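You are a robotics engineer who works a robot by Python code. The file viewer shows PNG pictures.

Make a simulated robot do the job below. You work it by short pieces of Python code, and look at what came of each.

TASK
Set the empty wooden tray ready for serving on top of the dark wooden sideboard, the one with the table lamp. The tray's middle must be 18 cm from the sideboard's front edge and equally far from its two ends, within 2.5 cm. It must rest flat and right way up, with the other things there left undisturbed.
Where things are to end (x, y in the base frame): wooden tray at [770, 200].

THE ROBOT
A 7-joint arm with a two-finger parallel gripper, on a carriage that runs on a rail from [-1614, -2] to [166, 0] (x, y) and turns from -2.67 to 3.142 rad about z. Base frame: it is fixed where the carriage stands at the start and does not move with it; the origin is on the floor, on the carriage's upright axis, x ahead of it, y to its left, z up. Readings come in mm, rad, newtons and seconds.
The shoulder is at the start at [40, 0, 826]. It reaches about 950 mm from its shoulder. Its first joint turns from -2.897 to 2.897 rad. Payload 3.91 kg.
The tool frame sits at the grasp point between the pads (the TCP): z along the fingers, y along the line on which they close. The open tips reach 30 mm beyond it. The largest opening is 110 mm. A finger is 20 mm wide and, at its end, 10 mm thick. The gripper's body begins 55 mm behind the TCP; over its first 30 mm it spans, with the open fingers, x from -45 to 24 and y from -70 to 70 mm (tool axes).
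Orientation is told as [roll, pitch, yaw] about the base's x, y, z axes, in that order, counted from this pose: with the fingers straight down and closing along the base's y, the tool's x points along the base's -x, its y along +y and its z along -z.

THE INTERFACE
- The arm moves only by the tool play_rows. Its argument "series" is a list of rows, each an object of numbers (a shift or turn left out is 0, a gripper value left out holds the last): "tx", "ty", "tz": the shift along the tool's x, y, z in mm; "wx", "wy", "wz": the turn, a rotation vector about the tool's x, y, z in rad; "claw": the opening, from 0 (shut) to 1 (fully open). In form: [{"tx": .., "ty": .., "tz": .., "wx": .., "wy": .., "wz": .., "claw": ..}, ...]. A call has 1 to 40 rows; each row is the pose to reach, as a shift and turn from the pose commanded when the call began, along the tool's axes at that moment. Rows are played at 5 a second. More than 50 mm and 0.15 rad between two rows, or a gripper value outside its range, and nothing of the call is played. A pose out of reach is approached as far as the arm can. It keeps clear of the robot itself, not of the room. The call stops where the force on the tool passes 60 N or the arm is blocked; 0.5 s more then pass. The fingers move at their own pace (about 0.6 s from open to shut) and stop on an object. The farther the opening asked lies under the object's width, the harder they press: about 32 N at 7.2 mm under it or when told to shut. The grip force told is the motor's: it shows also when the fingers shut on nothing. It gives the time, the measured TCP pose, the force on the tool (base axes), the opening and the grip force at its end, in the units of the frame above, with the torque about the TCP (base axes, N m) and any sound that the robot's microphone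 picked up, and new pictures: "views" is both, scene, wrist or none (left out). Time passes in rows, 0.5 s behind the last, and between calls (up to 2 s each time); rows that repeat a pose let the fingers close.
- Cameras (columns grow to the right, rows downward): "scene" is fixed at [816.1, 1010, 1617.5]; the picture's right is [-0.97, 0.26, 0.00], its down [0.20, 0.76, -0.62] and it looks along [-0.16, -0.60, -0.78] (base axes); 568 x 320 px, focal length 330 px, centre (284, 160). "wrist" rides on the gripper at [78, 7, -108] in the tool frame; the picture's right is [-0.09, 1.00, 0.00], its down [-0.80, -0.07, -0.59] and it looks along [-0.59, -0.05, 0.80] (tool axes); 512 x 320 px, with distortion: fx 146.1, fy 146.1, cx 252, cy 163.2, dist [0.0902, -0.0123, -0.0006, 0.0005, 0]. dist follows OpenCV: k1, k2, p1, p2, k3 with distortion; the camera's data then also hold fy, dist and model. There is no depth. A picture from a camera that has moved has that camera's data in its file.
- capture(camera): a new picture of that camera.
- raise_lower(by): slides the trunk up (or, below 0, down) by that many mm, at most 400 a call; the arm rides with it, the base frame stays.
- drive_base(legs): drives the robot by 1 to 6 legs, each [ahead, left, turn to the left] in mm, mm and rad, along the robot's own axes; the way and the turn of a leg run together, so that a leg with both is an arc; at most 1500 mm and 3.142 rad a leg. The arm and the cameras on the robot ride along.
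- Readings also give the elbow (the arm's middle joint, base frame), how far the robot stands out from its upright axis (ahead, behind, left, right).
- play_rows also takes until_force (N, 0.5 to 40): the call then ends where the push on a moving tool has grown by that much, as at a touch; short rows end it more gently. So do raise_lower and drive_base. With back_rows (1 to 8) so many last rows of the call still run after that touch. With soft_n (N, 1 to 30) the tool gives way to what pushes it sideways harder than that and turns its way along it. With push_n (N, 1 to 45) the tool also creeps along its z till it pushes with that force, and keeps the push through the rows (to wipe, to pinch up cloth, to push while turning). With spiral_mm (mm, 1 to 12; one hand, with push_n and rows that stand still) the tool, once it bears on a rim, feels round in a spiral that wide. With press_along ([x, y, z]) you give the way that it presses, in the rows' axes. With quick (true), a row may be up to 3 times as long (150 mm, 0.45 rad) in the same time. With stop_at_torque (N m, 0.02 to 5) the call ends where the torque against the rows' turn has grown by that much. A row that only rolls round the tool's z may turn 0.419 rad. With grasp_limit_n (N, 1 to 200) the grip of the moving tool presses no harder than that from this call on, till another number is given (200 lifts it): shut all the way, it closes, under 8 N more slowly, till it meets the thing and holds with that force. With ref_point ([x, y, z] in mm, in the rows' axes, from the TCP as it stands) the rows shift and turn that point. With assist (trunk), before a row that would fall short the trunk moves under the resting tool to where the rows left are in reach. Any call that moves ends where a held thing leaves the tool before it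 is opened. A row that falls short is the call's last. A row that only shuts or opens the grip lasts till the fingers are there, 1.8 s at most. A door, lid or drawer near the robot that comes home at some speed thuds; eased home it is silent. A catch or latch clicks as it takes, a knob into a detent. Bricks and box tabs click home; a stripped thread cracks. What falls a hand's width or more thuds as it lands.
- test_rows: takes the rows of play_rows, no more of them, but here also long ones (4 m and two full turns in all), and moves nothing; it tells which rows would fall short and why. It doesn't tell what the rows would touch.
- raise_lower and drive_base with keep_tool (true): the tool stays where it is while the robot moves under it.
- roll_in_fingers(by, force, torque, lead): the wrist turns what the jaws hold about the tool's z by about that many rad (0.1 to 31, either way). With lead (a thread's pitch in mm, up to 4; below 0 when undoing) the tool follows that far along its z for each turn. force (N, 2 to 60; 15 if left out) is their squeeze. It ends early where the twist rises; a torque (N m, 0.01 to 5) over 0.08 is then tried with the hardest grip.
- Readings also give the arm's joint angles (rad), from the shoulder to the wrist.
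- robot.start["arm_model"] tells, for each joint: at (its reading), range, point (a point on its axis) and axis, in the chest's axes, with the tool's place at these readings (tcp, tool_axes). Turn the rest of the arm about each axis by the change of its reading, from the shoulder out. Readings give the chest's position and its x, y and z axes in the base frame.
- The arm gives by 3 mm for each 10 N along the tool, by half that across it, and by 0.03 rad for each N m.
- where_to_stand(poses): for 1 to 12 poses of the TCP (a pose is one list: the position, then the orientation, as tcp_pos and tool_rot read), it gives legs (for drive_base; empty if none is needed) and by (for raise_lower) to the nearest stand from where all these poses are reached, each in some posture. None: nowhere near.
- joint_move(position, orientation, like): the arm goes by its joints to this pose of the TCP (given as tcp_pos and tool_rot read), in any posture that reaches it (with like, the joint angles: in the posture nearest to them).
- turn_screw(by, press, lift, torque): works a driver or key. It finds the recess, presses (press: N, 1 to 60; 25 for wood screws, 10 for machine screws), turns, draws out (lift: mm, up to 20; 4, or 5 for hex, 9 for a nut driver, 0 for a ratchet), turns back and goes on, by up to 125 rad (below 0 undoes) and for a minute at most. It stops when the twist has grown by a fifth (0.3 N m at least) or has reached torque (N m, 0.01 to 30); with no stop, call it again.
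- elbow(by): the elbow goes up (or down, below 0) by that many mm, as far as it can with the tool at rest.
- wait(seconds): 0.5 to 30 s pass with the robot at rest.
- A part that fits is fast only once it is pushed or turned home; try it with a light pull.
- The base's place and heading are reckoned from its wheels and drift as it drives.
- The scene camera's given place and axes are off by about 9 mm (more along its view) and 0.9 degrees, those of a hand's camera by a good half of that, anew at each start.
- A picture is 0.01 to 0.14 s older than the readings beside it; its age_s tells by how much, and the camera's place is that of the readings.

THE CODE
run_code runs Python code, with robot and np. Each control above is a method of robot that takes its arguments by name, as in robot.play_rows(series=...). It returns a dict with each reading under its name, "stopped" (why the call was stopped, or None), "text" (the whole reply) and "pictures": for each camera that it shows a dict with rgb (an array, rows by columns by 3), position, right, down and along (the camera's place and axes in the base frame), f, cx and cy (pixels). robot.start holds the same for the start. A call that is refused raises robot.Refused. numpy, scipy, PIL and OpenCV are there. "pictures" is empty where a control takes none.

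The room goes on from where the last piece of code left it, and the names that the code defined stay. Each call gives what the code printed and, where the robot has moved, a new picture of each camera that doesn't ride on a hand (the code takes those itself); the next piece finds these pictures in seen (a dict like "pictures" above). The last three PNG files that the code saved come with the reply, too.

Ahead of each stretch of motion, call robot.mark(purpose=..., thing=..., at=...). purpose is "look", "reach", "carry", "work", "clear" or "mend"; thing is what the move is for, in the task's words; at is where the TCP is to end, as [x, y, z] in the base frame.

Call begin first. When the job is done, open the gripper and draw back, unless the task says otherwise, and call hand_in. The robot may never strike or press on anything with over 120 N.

Request:
begin()

```text
The code runs in /workdir/runs/start0.
time: 0.0
tcp_pos: [405.8, 271.7, 1144.8]
tool_rot: [-0.001, 0.0, 0.0]
force: [0.3, -0.3, 0.3]
torque: [0.0, -0.01, 0.01]
grip_width: 110.3
gripper_force: 0.1
joint angles: [-0.569, 0.26, 0.11, 0.941, -0.03, 1.943, 0.663]
elbow: [150.5, 77.0, 1182.7]
trunk travel left (down, up): [-271.0, 319.0]
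robot x, y, heading: [1.6, 0.4, -0.002]
stands out: [459.0, 1824.0, 343.0, 209.0]
chest position: [0.7, -0.1, 826.0]
chest axes: [[1.0, 0.0, 0.0], [0.0, 1.0, 0.0], [0.0, 0.0, 1.0]]
at 0 s; pictures: scene
```

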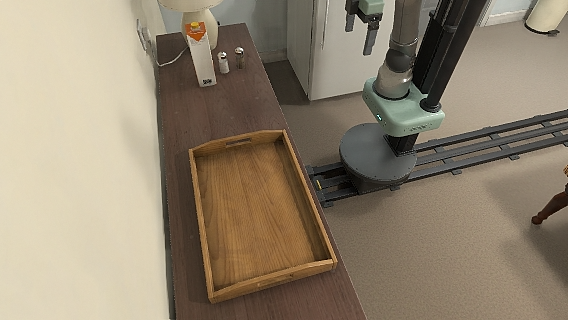

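```python
from PIL import Image
import cv2
print(robot.start.keys())
print(robot.start['text'])
print(robot.start['arm_model'])
s=robot.capture(camera='scene'); w=robot.capture(camera='wrist')
S=s['pictures']['scene']; W=w['pictures']['wrist']
for P in (S,W):
    print({k:v for k,v in P.items() if k!='rgb'})
Image.fromarray(S['rgb']).resize((568*3,320*3),Image.LANCZOS).save('s0.png')
Image.fromarray(W['rgb']).resize((512*3,320*3),Image.LANCZOS).save('w0.png')
```

```text
dict_keys(['stopped', 'text', 'time', 'tcp_pos', 'tool_rot', 'force', 'torque', 'grip_width', 'gripper_force', 'joint angles', 'elbow', 'trunk travel left (down, up)', 'robot x, y, heading', 'stands out', 'chest position', 'chest axes', 'pictures', 'arm_model'])
time: 0.0
tcp_pos: [405.8, 271.7, 1144.8]
tool_rot: [-0.001, 0.0, 0.0]
force: [0.3, -0.3, 0.3]
torque: [0.0, -0.01, 0.01]
grip_width: 110.3
gripper_force: 0.1
joint angles: [-0.569, 0.26, 0.11, 0.941, -0.03, 1.943, 0.663]
elbow: [150.5, 77.0, 1182.7]
trunk travel left (down, up): [-271.0, 319.0]
robot x, y, heading: [1.6, 0.4, -0.002]
stands out: [459.0, 1824.0, 343.0, 209.0]
chest position: [0.7, -0.1, 826.0]
chest axes: [[1.0, 0.0, 0.0], [0.0, 1.0, 0.0], [0.0, 0.0, 1.0]]
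{'at': [-0.56898, 0.26023, 0.10978, 0.94003, -0.03037, 1.94255, 0.6641], 'range': [[-2.86234, 2.86234], [-1.46608, 2.05949], [-2.56563, 2.56563], [0.03491, 2.56563], [-2.86234, 2.86234], [-2.00713, 2.00713], [-3.00197, 3.00197]], 'point': [[40.0, 0.0, -160.0], [40.0, 0.0, 0.0], [64.7, 15.8, 110.2], [150.7, 75.7, 357.5], [225.1, 132.5, 434.6], [404.7, 273.0, 523.6], [404.8, 273.0, 453.6]], 'axis': [[0.0, 0.0, -1.0], [-0.5387, 0.8425, 0.0], [0.2167, 0.1386, 0.9663], [-0.6246, 0.7804, 0.0282], [0.7337, 0.5741, 0.3634], [-0.6162, 0.7876, -0.0001], [0.0001, 0.0, -1.0]], 'slides': [False, False, False, False, False, False, False], 'tcp': [404.8, 273.0, 318.6], 'tool_axes': [[-1.0, 0.0001, -0.0001], [0.0001, 1.0, 0.0], [0.0001, 0.0, -1.0]]}
{'position': array([ 816.1, 1010. , 1617.5]), 'right': array([-0.9656,  0.2599,  0.    ]), 'down': array([ 0.2035,  0.7558, -0.6224]), 'along': array([-0.1618, -0.601 , -0.7827]), 'f': 329.5, 'cx': 284.0, 'cy': 160.0, 'age_s': 0.092}
{'position': array([ 326. ,  279.4, 1253. ]), 'right': array([ 8.660e-02,  9.962e-01, -3.000e-04]), 'down': array([ 0.8015, -0.0695,  0.5939]), 'along': array([ 0.5917, -0.0517, -0.8045]), 'f': 146.1, 'cx': 252.0, 'cy': 163.2, 'fy': 146.1, 'dist': array([ 0.0902, -0.0123, -0.0006,  0.0005,  0.    ]), 'model': 'radial', 'age_s': 0.091}
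at 0 s; pictures: s0.png, w0.png
```

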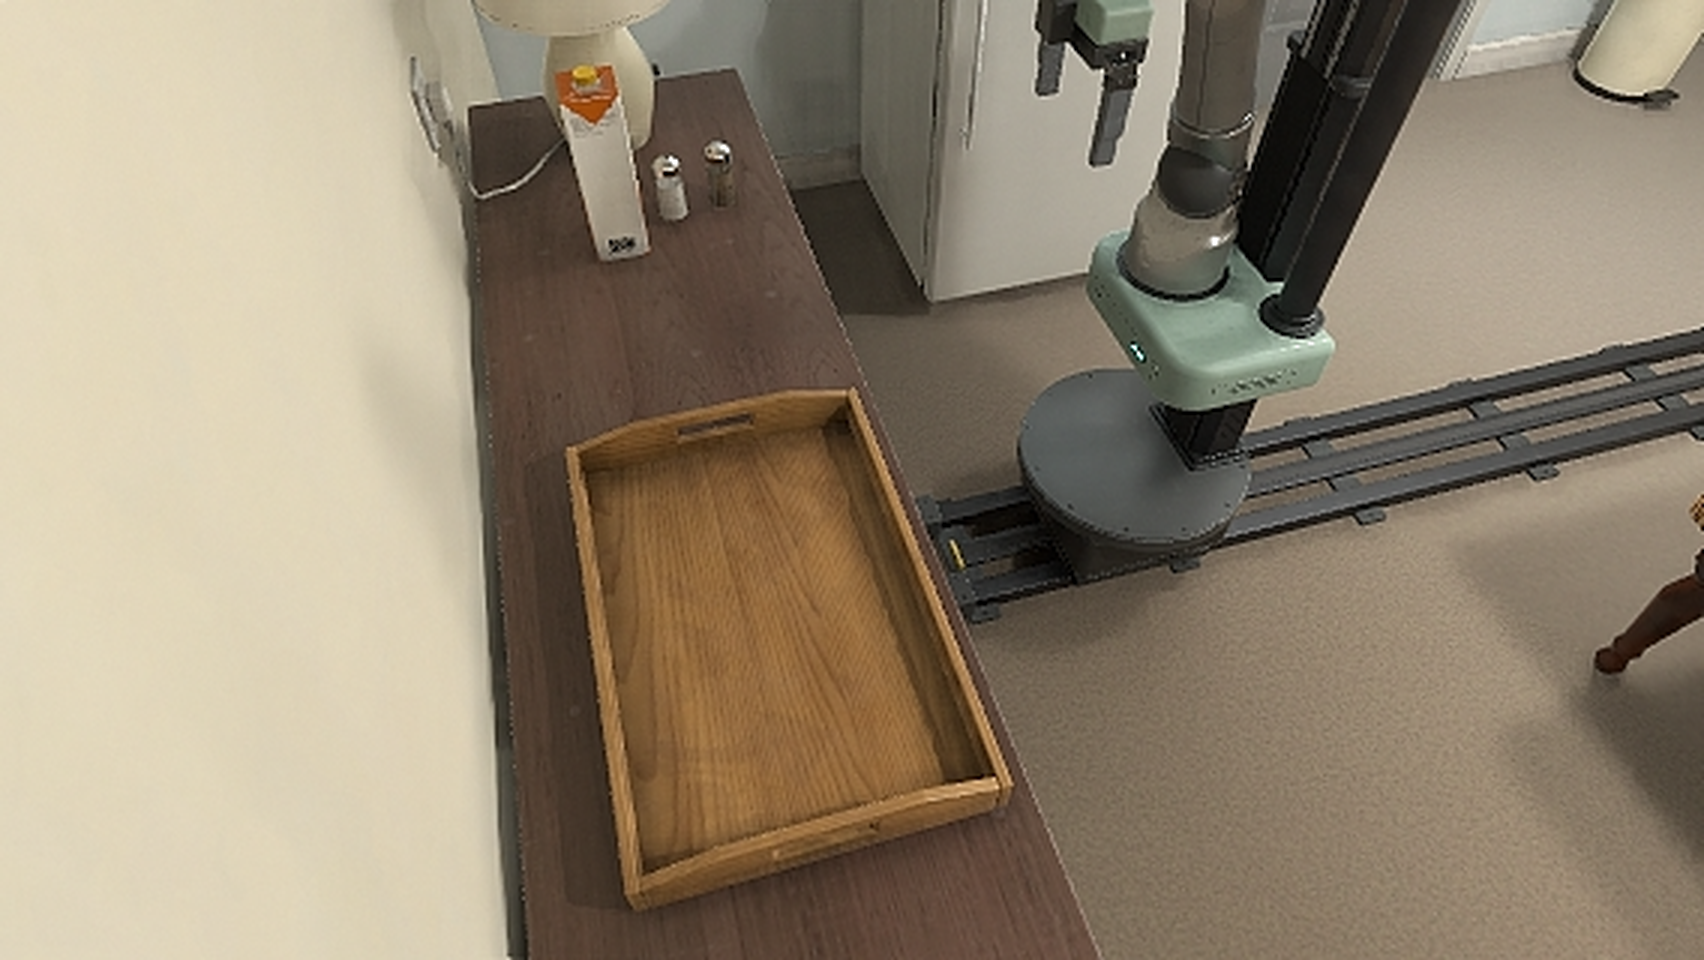

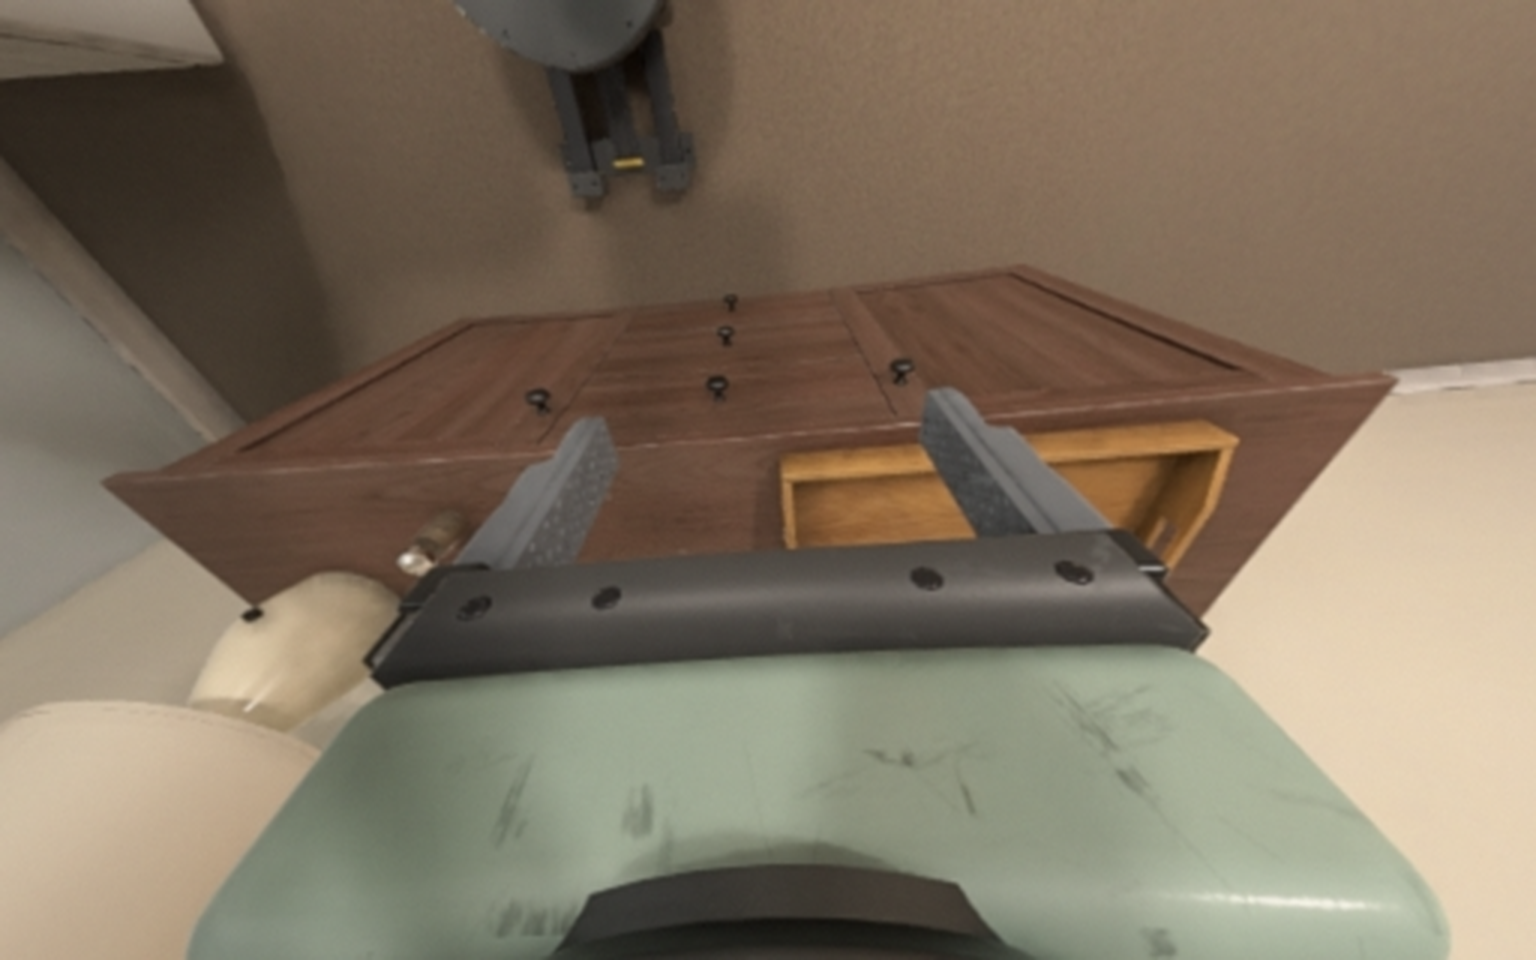

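```python
def crop(P,x0,y0,x1,y1,k,name,grid=10):
    im=Image.fromarray(P['rgb'][y0:y1,x0:x1]).resize(((x1-x0)*k,(y1-y0)*k),Image.BICUBIC)
    a=np.array(im).copy()
    for x in range((x0//grid+1)*grid,x1,grid):
        X=int((x-x0+0.5)*k); cv2.line(a,(X,0),(X,8),(0,255,255),1); cv2.putText(a,str(x),(X-12,20),0,0.35,(0,255,255),1)
    for y in range((y0//grid+1)*grid,y1,grid):
        Y=int((y-y0+0.5)*k); cv2.line(a,(0,Y),(8,Y),(0,255,255),1); cv2.putText(a,str(y),(10,Y+4),0,0.35,(0,255,255),1)
    Image.fromarray(a).save(name)
def ray(P,u,v):
    if 'dist' in P and P.get('dist') is not None:
        K=np.array([[P['f'],0,P['cx']],[0,P.get('fy',P['f']),P['cy']],[0,0,1]])
        x,y=cv2.undistortPointsIter(np.array([[[u,v]]],float),K,np.array(P['dist']),None,None,(3,100,1e-9))[0,0]
    else:
        x=(u-P['cx'])/P['f']; y=(v-P['cy'])/P['f']
    d=P['along']+x*P['right']+y*P['down']
    return np.array(P['position'],float),d/np.linalg.norm(d)
def onz(P,u,v,z):
    o,d=ray(P,u,v); return o+d*(z-o[2])/d[2]
def tri(*obs):
    A=np.zeros((3,3));b=np.zeros(3);R=[]
    for P,u,v in obs:
        o,d=ray(P,u,v);M=np.eye(3)-np.outer(d,d);A+=M;b+=M@o;R.append((o,M))
    p=np.linalg.solve(A,b)
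    return p.round(1),[round(float(np.linalg.norm(M@(p-o))),1) for o,M in R]
def proj(P,p):
    q=np.array(p,float)-P['position'];z=q@P['along'];x=q@P['right']/z;y=q@P['down']/z
    if P.get('dist') is not None:
        k1,k2,p1,p2,k3=P['dist'];r=x*x+y*y;c=1+k1*r+k2*r*r+k3*r**3
        x,y=x*c+2*p1*x*y+p2*(r+2*x*x),y*c+p1*(r+2*y*y)+2*p2*x*y
    return np.array([P['cx']+P['f']*x,P['cy']+P.get('fy',P['f'])*y])
crop(S,175,115,305,185,10,'a.png'); crop(S,195,240,355,315,9,'b.png'); crop(W,250,115,475,200,7,'c.png')
```

```text
at 0 s; pictures: a.png, b.png, c.png
```

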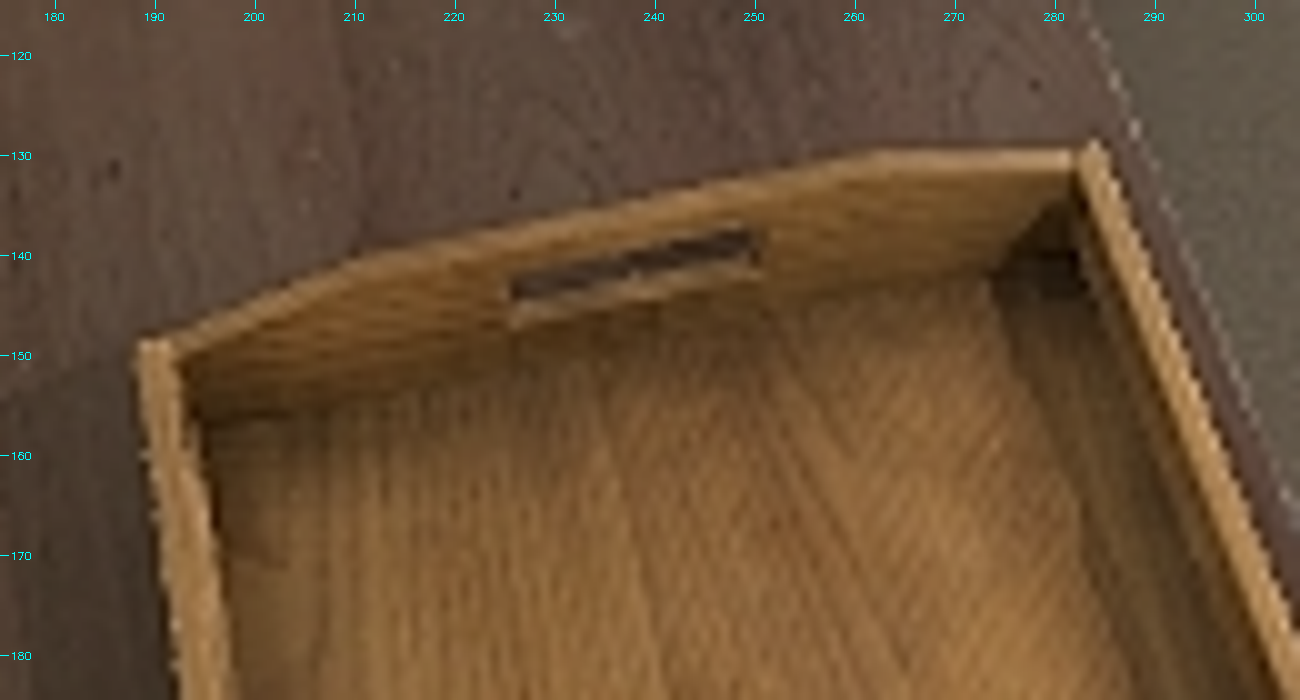

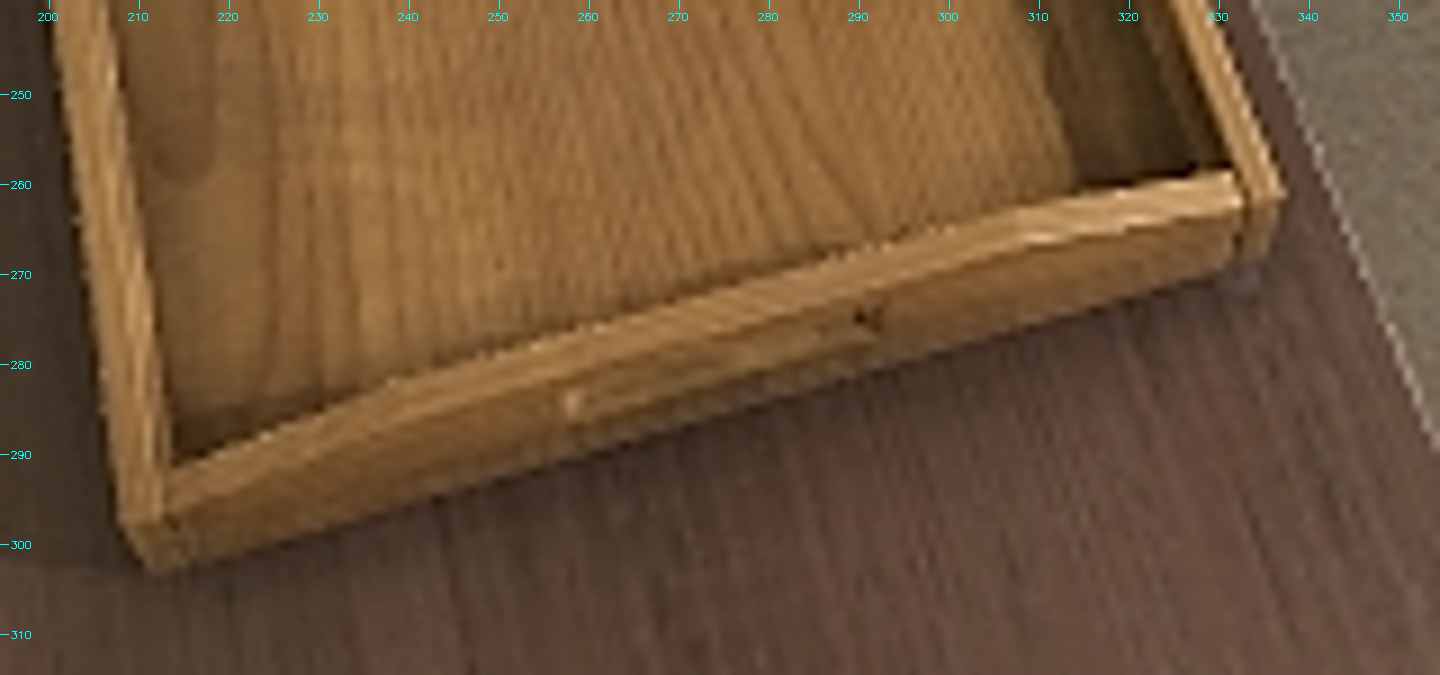

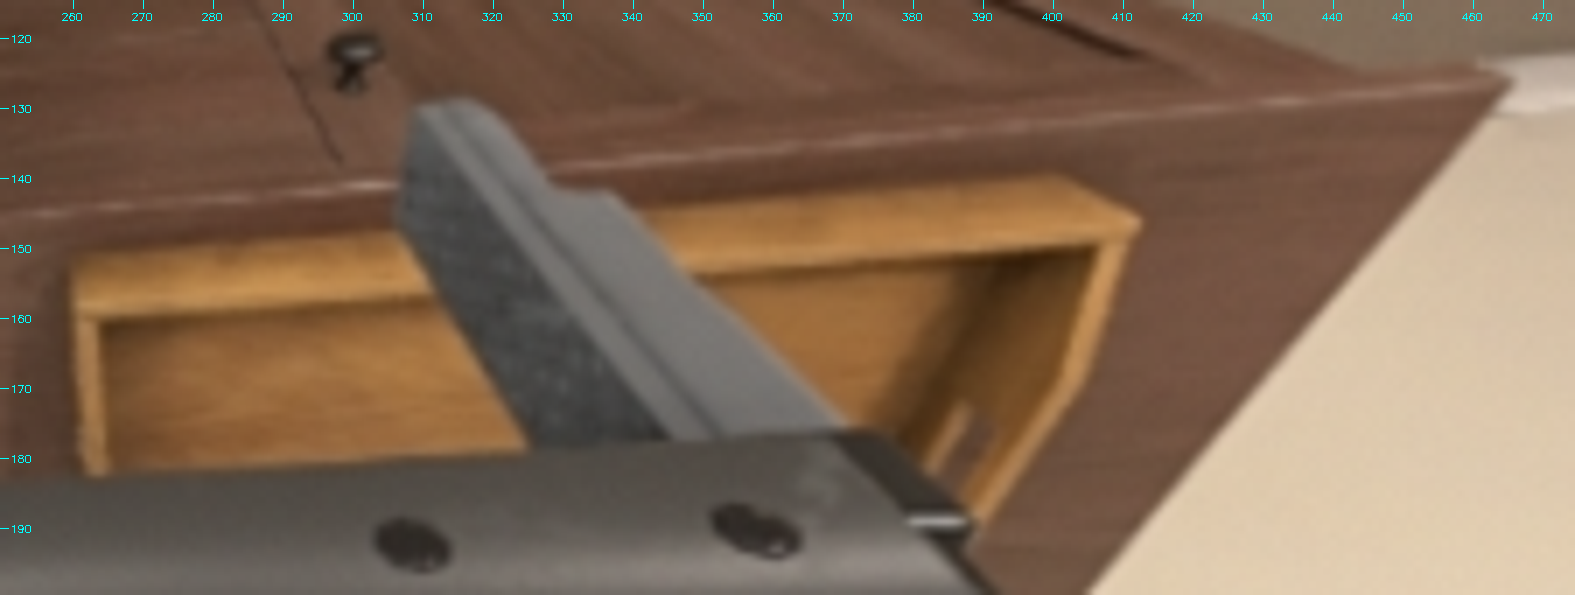

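```python
print('far front top',tri((S,285,128.6),(W,260.3,157.5)))
print('near front top',tri((S,337.3,261),(W,412.5,146.3)))
print('near front bot',tri((S,335,267.7),(W,401,139.6)))
print('sideboard far corner',tri((S,245.7,22.7),(W,34,160.3)))
for z in (780,800,820,840,860):
    print(z,'corners',onz(W,34,160.3,z).round(),onz(W,466,126,z).round(),'edge',onz(W,300,141,z).round(),onz(S,245.7,22.7,z).round(),onz(S,288,127,z).round(),onz(S,350,281,z).round(),onz(S,156,35,z).round(),onz(S,175,318,z).round())
for z in (840,860,880,900):
    print(z,[onz(S,*p,z).round() for p in ((285,128.6),(337.3,261),(208,298),(188.3,148.7))])
crop(S,140,0,270,100,9,'a.png'); crop(W,20,130,220,230,7,'b.png')
```

```text
far front top (array([615.2, 282.1, 832.1]), [1.9, 1.9])
near front top (array([611.5, 746.2, 834.6]), [1.2, 1.2])
near front bot (array([611.6, 746.8, 791.3]), [0.6, 0.6])
sideboard far corner (array([ 598. , -529.6,  770.5]), [4.1, 4.1])
780 corners [ 595. -521.  780.] [590. 916. 780.] edge [590. 429. 780.] [ 601. -504.  780.] [591. 227. 780.] [584. 785. 780.] [1025. -505.  780.] [1014.  759.  780.]
800 corners [ 584. -488.  800.] [579. 889. 800.] edge [579. 422. 800.] [ 606. -468.  800.] [596. 246. 800.] [589. 791. 800.] [1020. -469.  800.] [1009.  765.  800.]
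820 corners [ 572. -454.  820.] [567. 862. 820.] edge [568. 416. 820.] [ 611. -432.  820.] [601. 264. 820.] [595. 796. 820.] [1015. -433.  820.] [1004.  771.  820.]
840 corners [ 561. -420.  840.] [556. 835. 840.] edge [557. 410. 840.] [ 616. -396.  840.] [607. 283. 840.] [600. 801. 840.] [1010. -396.  840.] [1000.  777.  840.]
860 corners [ 549. -386.  860.] [545. 808. 860.] edge [546. 403. 860.] [ 622. -359.  860.] [612. 302. 860.] [606. 807. 860.] [1005. -360.  860.] [995. 783. 860.]
840 [array([618., 287., 840.]), array([612., 749., 840.]), array([925., 753., 840.]), array([930., 293., 840.])]
860 [array([623., 306., 860.]), array([617., 755., 860.]), array([922., 760., 860.]), array([927., 311., 860.])]
880 [array([628., 325., 880.]), array([622., 762., 880.]), array([919., 767., 880.]), array([924., 330., 880.])]
900 [array([633., 343., 900.]), array([628., 769., 900.]), array([917., 773., 900.]), array([921., 348., 900.])]
at 0 s; pictures: a.png, b.png
```

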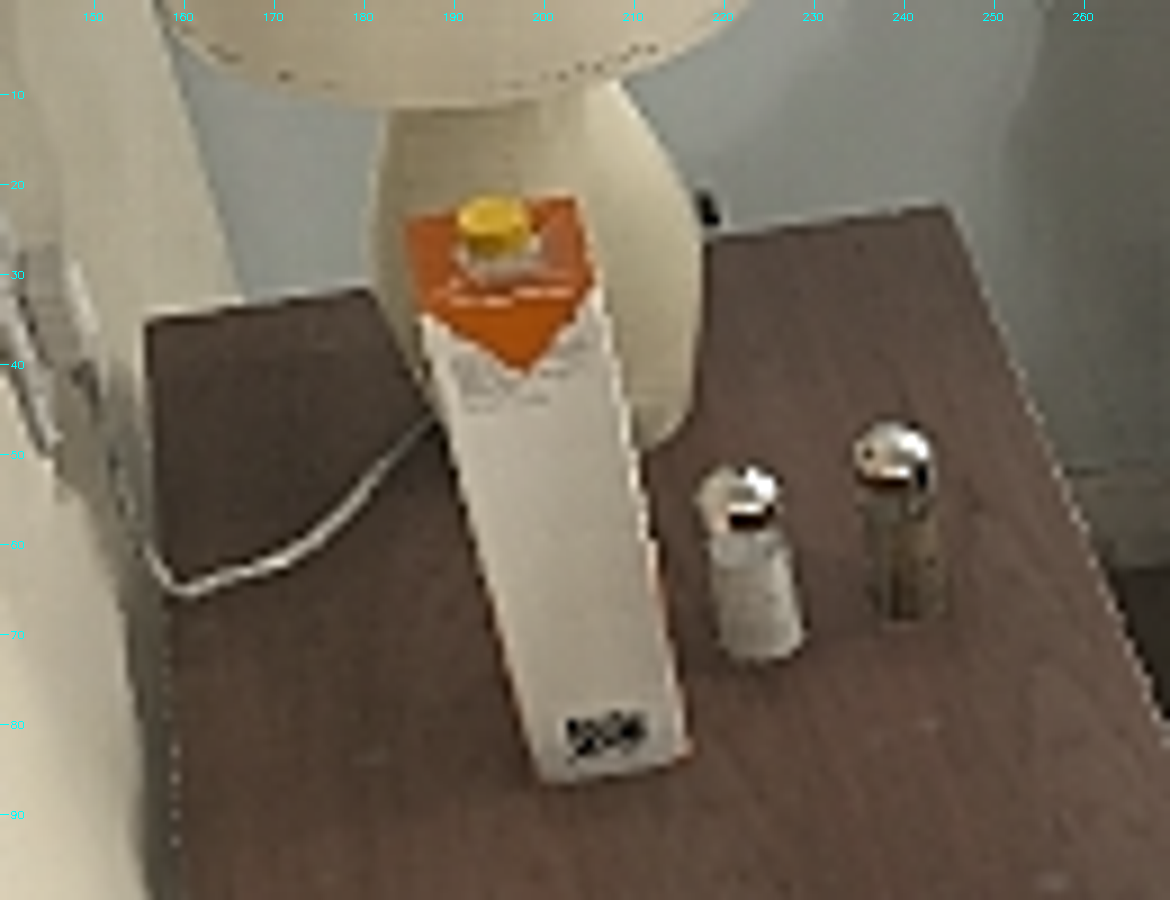

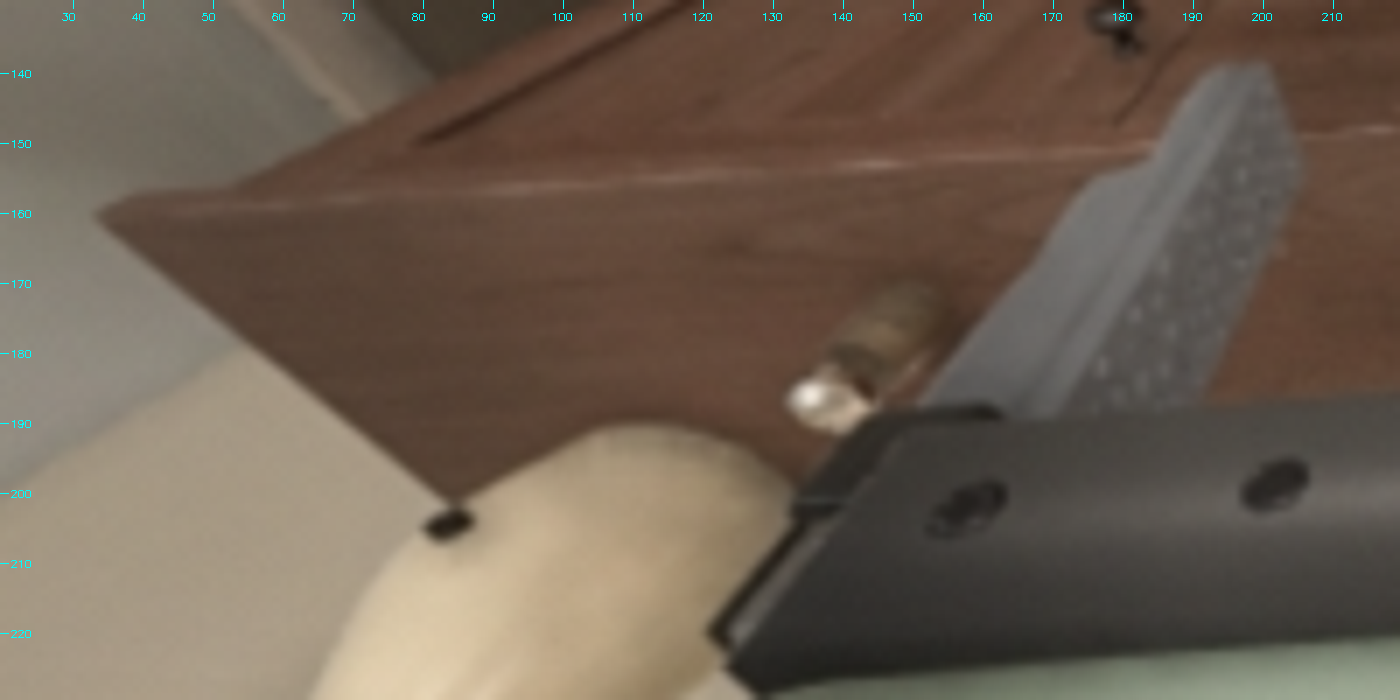

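```python
z=782
print('carton base',onz(S,200,86.5,z).round(),onz(S,216.3,83.3,z).round())
print('salt',onz(S,225,73,z).round(),'pepper',onz(S,241,69,z).round(), tri((S,239,49),(W,136.5,186.5)))
def ony(P,u,v,y):
    o,d=ray(P,u,v); return o+d*(y-o[1])/d[1]
yc=onz(S,208,85,z)[1]
print('carton top',ony(S,186.5,34.5,yc).round(),ony(S,206.5,31.5,yc).round(),ony(S,194.5,22,yc-35).round())
print('lamp switch',tri((S,218,22.5),(W,83.5,204.3)))
print('lamp base front',onz(S,205,51,z).round(),onz(S,215,47,z).round())
# far end wall
for p in ((262,129.5),(211,140),(250,137),(225.5,142.5),(250.5,141),(225.5,145.5),(273,142),(195,157),(282,132),(262,131.7),(212,142)):
    print(p,ony(S,*p,284).round(),ony(S,*p,294).round())
# shade
for zz in (1020,1050,1080,1110):
    print(zz,[onz(S,*p,zz).round()[:2] for p in ((160,2),(175,9),(190,11),(207,8.5),(221,1))],[onz(W,*p,zz).round()[:2] for p in ((5,239),(25,234),(60,236),(90,242),(105,250))])
crop(S,325,0,470,145,7,'a.png'); crop(W,0,170,200,320,6,'b.png')
```

```text
carton base [867. -75. 782.] [802. -78. 782.]
salt [ 758. -135.  782.] pepper [ 690. -144.  782.] (array([ 685.5, -171.7,  857.5]), [0.1, 0.1])
carton top [ 868.  -76. 1004.] [ 800.  -76. 1005.] [ 833. -111. 1025.]
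lamp switch (array([ 739.9, -378.1,  870.5]), [2.3, 2.3])
lamp base front [ 820. -313.  782.] [ 773. -332.  782.]
(262, 129.5) [694. 284. 853.] [695. 294. 863.]
(211, 140) [857. 284. 850.] [857. 294. 860.]
(250, 137) [735. 284. 829.] [736. 294. 840.]
(225.5, 142.5) [815. 284. 826.] [815. 294. 837.]
(250.5, 141) [735. 284. 809.] [736. 294. 821.]
(225.5, 145.5) [817. 284. 812.] [817. 294. 823.]
(273, 142) [659. 284. 782.] [661. 294. 794.]
(195, 157) [920. 284. 786.] [919. 294. 797.]
(282, 132) [627. 284. 823.] [630. 294. 834.]
(262, 131.7) [694. 284. 843.] [696. 294. 853.]
(212, 142) [856. 284. 840.] [855. 294. 851.]
1020 [array([ 944., -299.]), array([ 893., -231.]), array([ 842., -202.]), array([ 780., -204.]), array([ 723., -248.])] [array([ 687., -400.]), array([ 672., -336.]), array([ 694., -268.]), array([ 736., -221.]), array([ 788., -213.])]
1050 [array([ 938., -234.]), array([ 890., -169.]), array([ 841., -141.]), array([ 782., -143.]), array([ 727., -185.])] [array([ 641., -313.]), array([ 628., -256.]), array([ 647., -197.]), array([ 684., -157.]), array([ 729., -150.])]
1080 [array([ 932., -168.]), array([ 886., -106.]), array([839., -80.]), array([784., -83.]), array([ 732., -121.])] [array([ 594., -225.]), array([ 583., -177.]), array([ 599., -127.]), array([631., -92.]), array([669., -86.])]
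1110 [array([ 925., -102.]), array([882., -44.]), array([838., -20.]), array([786., -22.]), array([737., -58.])] [array([ 548., -138.]), array([539., -98.]), array([552., -56.]), array([578., -28.]), array([610., -23.])]
at 0 s; pictures: a.png, b.png
```

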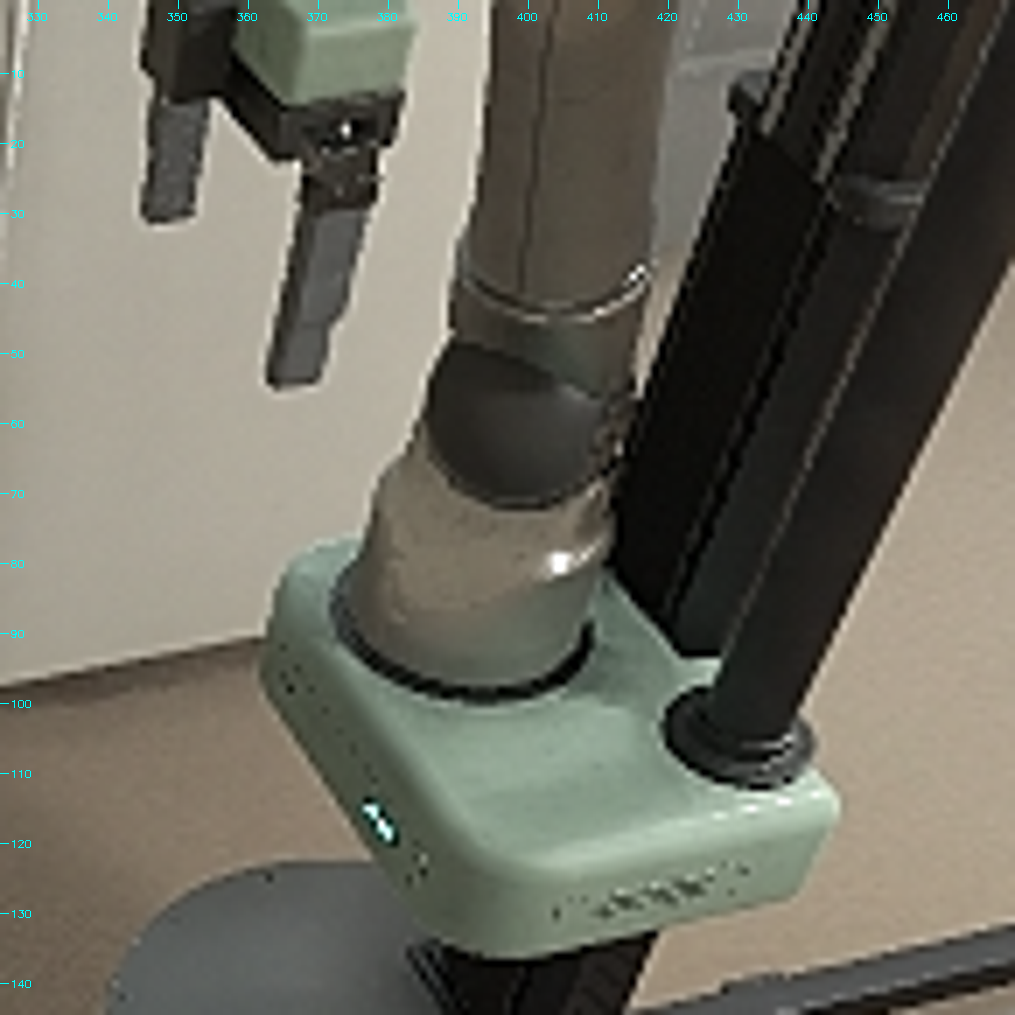

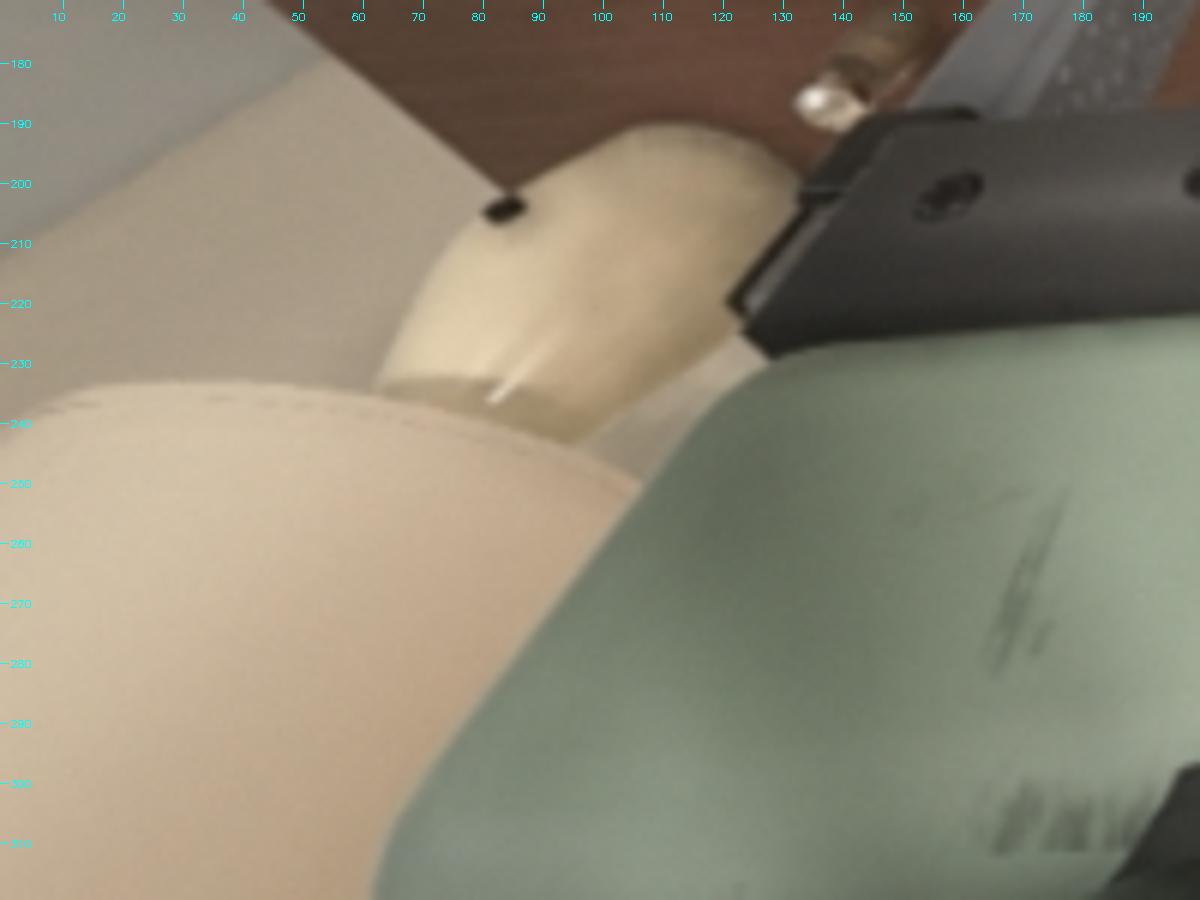

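```python
from scipy.spatial.transform import Rotation as Rot
R0=np.diag([-1.,1,-1])
def Rof(rpy): return Rot.from_euler('xyz',rpy).as_matrix()@R0
def mkrows(p0,Rc,pts):
    rows=[]
    for p,rpy,c in pts:
        t=Rc.T@(np.array(p,float)-p0); wv=Rot.from_matrix(Rc.T@Rof(rpy)).as_rotvec()
        r=dict(tx=t[0],ty=t[1],tz=t[2],wx=wv[0],wy=wv[1],wz=wv[2])
        if c is not None: r['claw']=c
        rows.append({k:float(v) for k,v in r.items()})
    return rows
def ease(n):
    t=np.arange(1,n+1)/n; return t*t*(3-2*t)
th=np.radians(30); rg=np.array([0,-th,0]); zt=Rof(rg)[:,2]
G=np.array([745,288,838.]); PG=G-70*zt
p0=np.array(robot.start['tcp_pos']); r0=np.array(robot.start['tool_rot'])
C=PG-110*zt
pts=[((1-s)**2*p0+2*s*(1-s)*C+s*s*PG, r0+(rg-r0)*s, 1-0.55*s) for s in ease(17)]
rows=mkrows(p0,Rof(r0),pts)
print(np.linalg.norm(np.diff([p0]+[p[0] for p in pts],axis=0),axis=1).round())
E=G+[0,-316,0]
print(robot.test_rows(series=mkrows(p0,Rof(r0),pts+[(G,rg,None),((G+E)/2,rg,None),(E,rg,None),(E-120*zt,rg,None)]))['text'])
```

```text
[ 6. 16. 25. 31. 35. 38. 38. 37. 35. 31. 27. 23. 19. 15. 11.  6.  2.]
every row is in reach
at 0 s; pictures: scene
```

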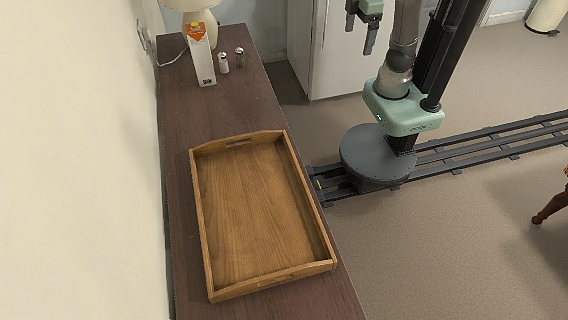

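```python
robot.mark(purpose='reach',thing='wooden tray',at=G.tolist())
r=robot.play_rows(series=rows,views='both'); print(r['text'])
S1=r['pictures']['scene'];W1=r['pictures']['wrist']
Image.fromarray(S1['rgb']).resize((568*3,320*3),Image.LANCZOS).save('s1.png')
Image.fromarray(W1['rgb']).resize((512*3,320*3),Image.LANCZOS).save('w1.png')
```

```text
time: 3.9
tcp_pos: [709.7, 289.2, 898.5]
tool_rot: [-0.003, -0.523, 0.002]
force: [0.0, 0.5, 0.2]
torque: [-0.02, -0.01, 0.0]
grip_width: 50.0
gripper_force: 0.1
joint angles: [-0.485, 0.705, -0.023, 1.011, -0.264, 0.969, 0.569]
elbow: [285.8, 124.0, 1092.6]
joints allow a turn about the tool's z of: [2.793, -3.84]
trunk travel left (down, up): [-271.0, 319.0]
robot x, y, heading: [1.6, 0.4, -0.002]
stands out: [733.0, 1824.0, 346.0, 209.0]
chest position: [0.7, -0.1, 826.0]
chest axes: [[1.0, 0.0, 0.0], [0.0, 1.0, -0.0001], [0.0, 0.0001, 1.0]]
at 4 s; pictures: scene, s1.png, w1.png
```

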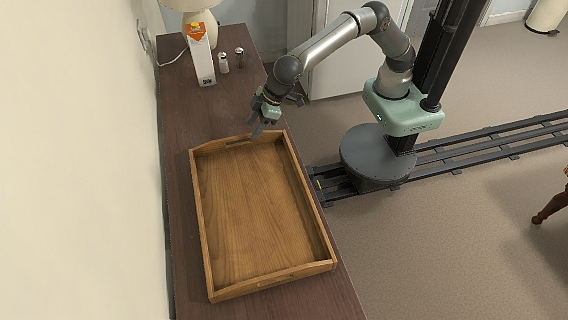

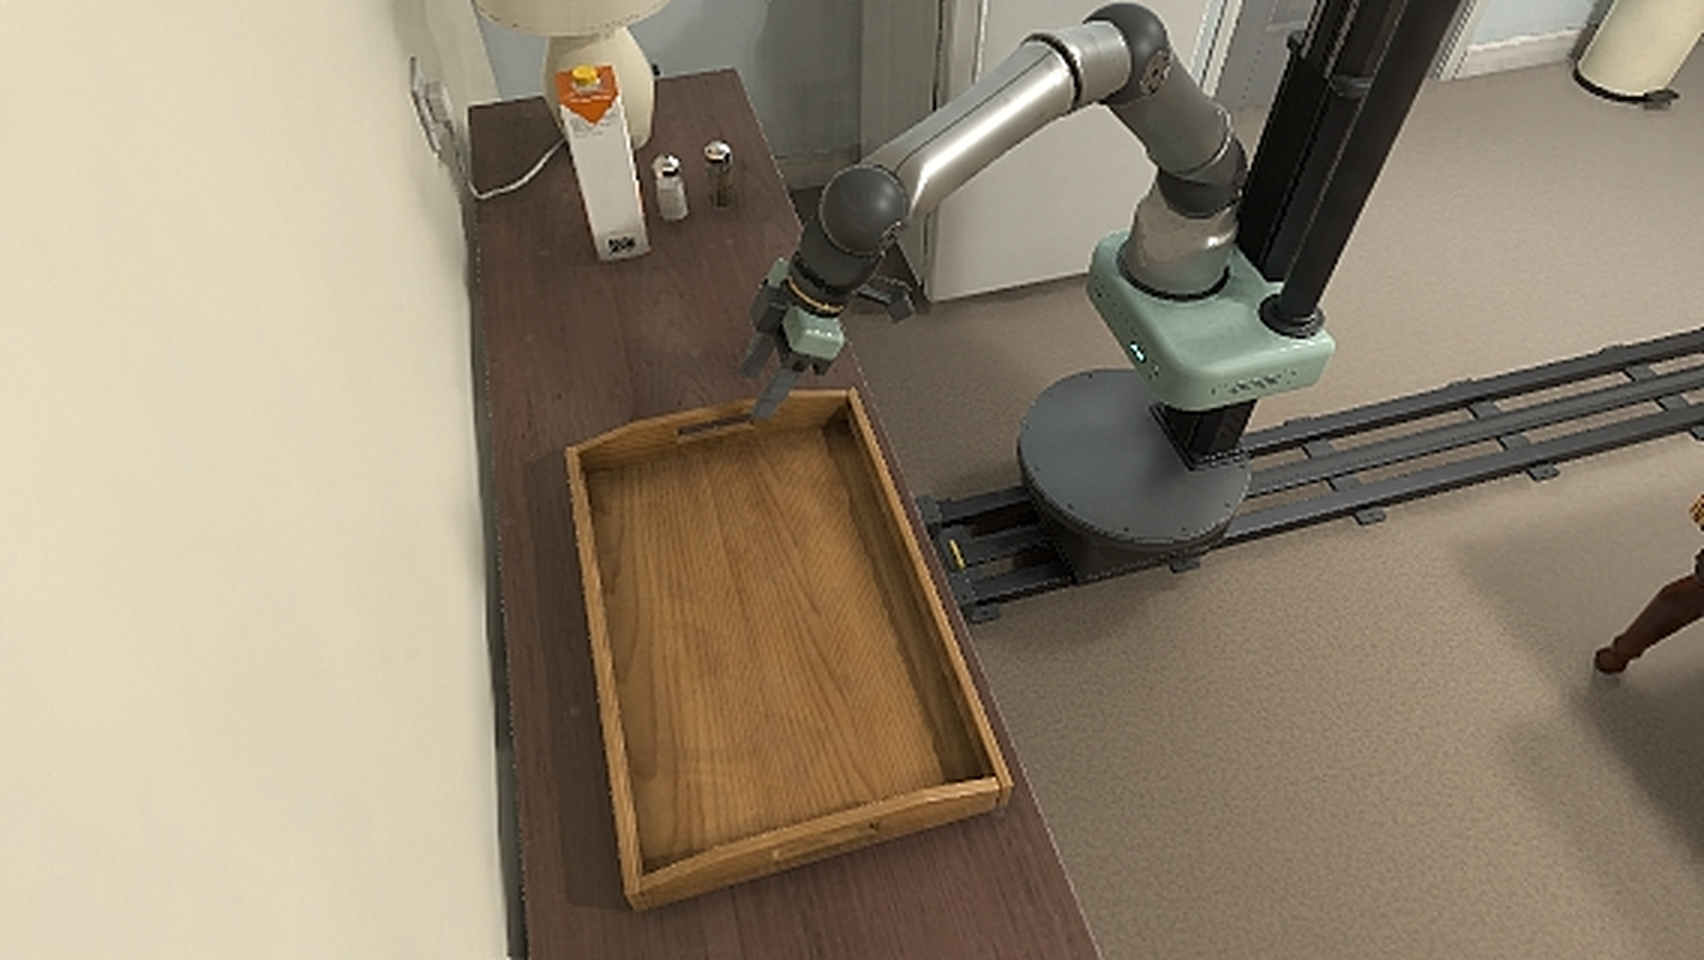

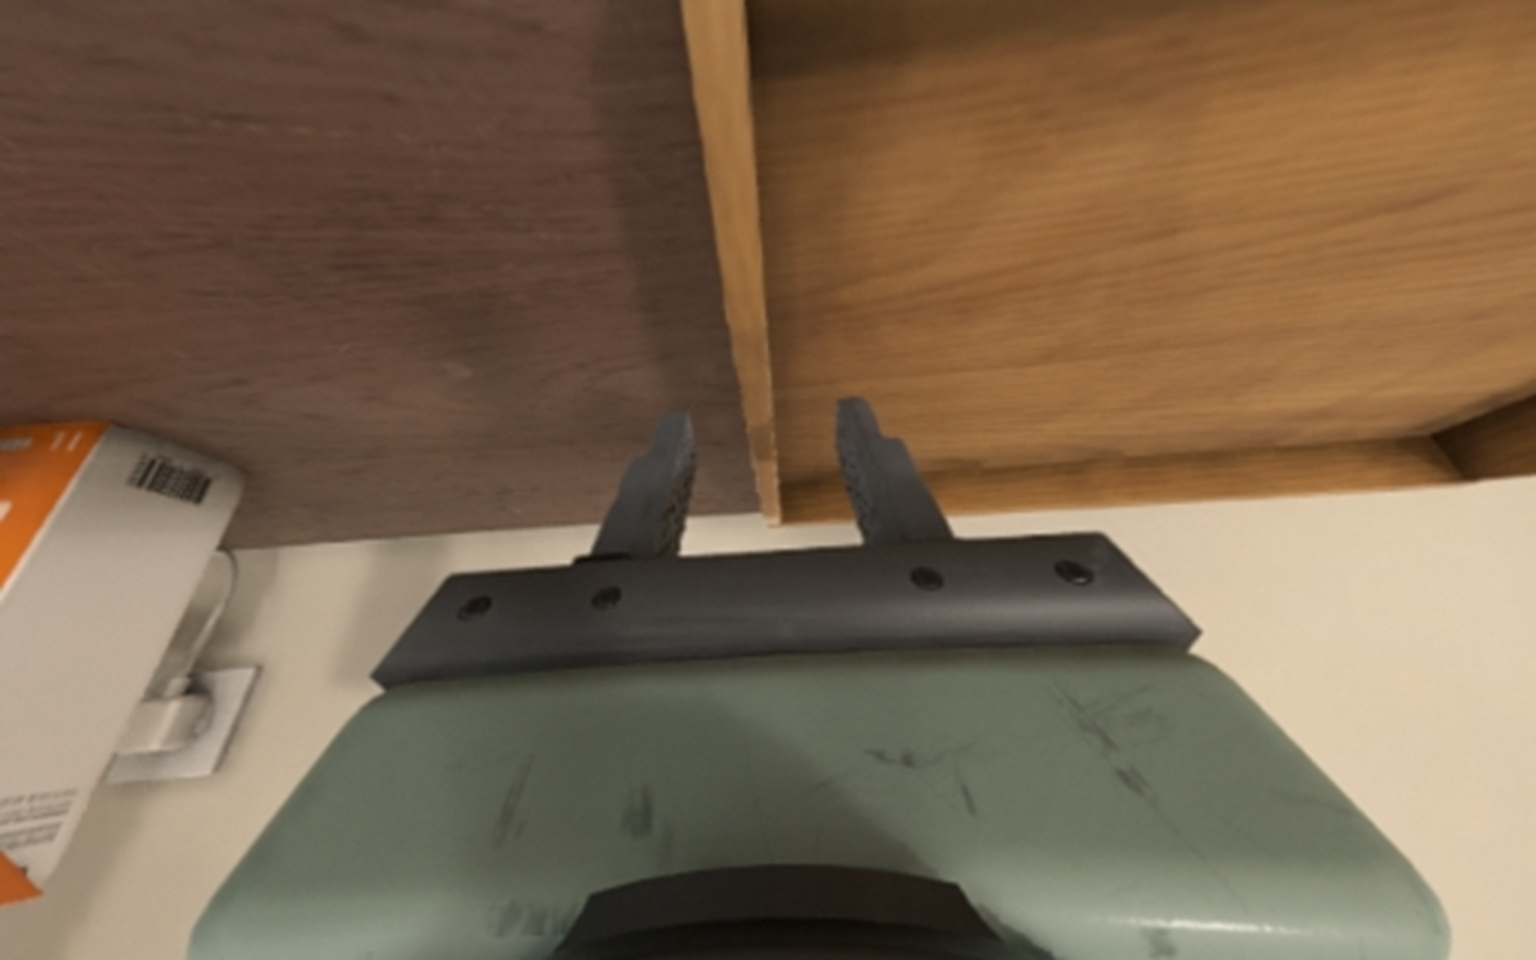

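```python
def u3(x,y): return (x/3-1/3,y/3-1/3)
for p in ((682,10),(745,10),(712,220),(760,220),(745,420),(773,420)):
    print(p,onz(W1,*u3(*p),852).round(1))
print('back far top',tri((S,188.3,148.7),(W1,*u3(765,526))))
print('slope start',tri((S,211,140),(W1,*u3(747,426))))
print('back near inner top',tri((S,213,292.5),(W1,*u3(1470,479))))
print('carton base',tri((S,216.3,83.3),(W1,*u3(110,424))),tri((S,200,86.5),(W1,*u3(247,473))))
print('carton top',tri((S,186.5,34.5),(W1,*u3(42,893))))
tp=np.array(r['tcp_pos']);Rm=Rof(r['tool_rot'])
for sy in (-1,1):
    q=tp+Rm@np.array([10,sy*25,30]); print(proj(W1,q)*3+1, proj(S,tp+Rm@np.array([0,sy*30,30]))*3+1)
```

```text
(682, 10) [626.9 286.7 852. ]
(745, 10) [627.7 296.9 852. ]
(712, 220) [660.4 285.7 852. ]
(760, 220) [661.5 297.  852. ]
(745, 420) [746.6 284.8 852. ]
(773, 420) [748.3 296.6 852. ]
back far top (array([931.6, 284.8, 834.8]), [2.3, 2.3])
slope start (array([852.2, 265.6, 805.2]), [18.5, 18.5])
back near inner top (array([914.2, 742.3, 837.2]), [1.6, 1.6])
carton base (array([799.9, -72.2, 792. ]), [5.1, 5.1]) (array([864.3, -72.1, 790.7]), [5.8, 5.8])
carton top (array([ 863.1,  -65.1, 1015.8]), [6.7, 6.7])
[678.35689491 414.63172782] [752.2820469 365.6070001]
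[822.89598243 403.01294669] [763.95265102 405.84706369]
at 4 s; pictures: none, as the robot has not moved
```

```python
G=np.array([745,286.5,838.])
robot.mark(purpose='reach',thing='wooden tray',at=G.tolist())
pts=[(PG+(G-PG)*s,rg,0.45-0.13*s) for s in ease(6)]+[(G,rg,0.0)]
r=robot.play_rows(series=mkrows(PG,Rof(rg),pts),views='both'); print(r['text'])
S2=r['pictures']['scene'];W2=r['pictures']['wrist']
crop(S2,170,60,350,190,7,'s1.png')
Image.fromarray(W2['rgb']).resize((512*3,320*3),Image.LANCZOS).save('w1.png')
```

```text
time: 6.0
tcp_pos: [744.0, 288.5, 839.6]
tool_rot: [0.002, -0.523, 0.0]
force: [0.1, 1.2, 4.3]
torque: [-0.15, 0.08, -0.01]
grip_width: 10.8
gripper_force: 31.9
joint angles: [-0.457, 0.834, -0.023, 0.942, -0.255, 0.902, 0.557]
elbow: [315.6, 135.1, 1052.9]
joints allow a turn about the tool's z of: [2.793, -3.84]
trunk travel left (down, up): [-271.0, 319.0]
robot x, y, heading: [1.6, 0.4, -0.002]
stands out: [768.0, 1824.0, 344.0, 209.0]
chest position: [0.6, -0.1, 826.0]
chest axes: [[1.0, 0.0, 0.0002], [0.0, 1.0, 0.0], [-0.0002, 0.0, 1.0]]
at 6 s; pictures: scene, s1.png, w1.png
```

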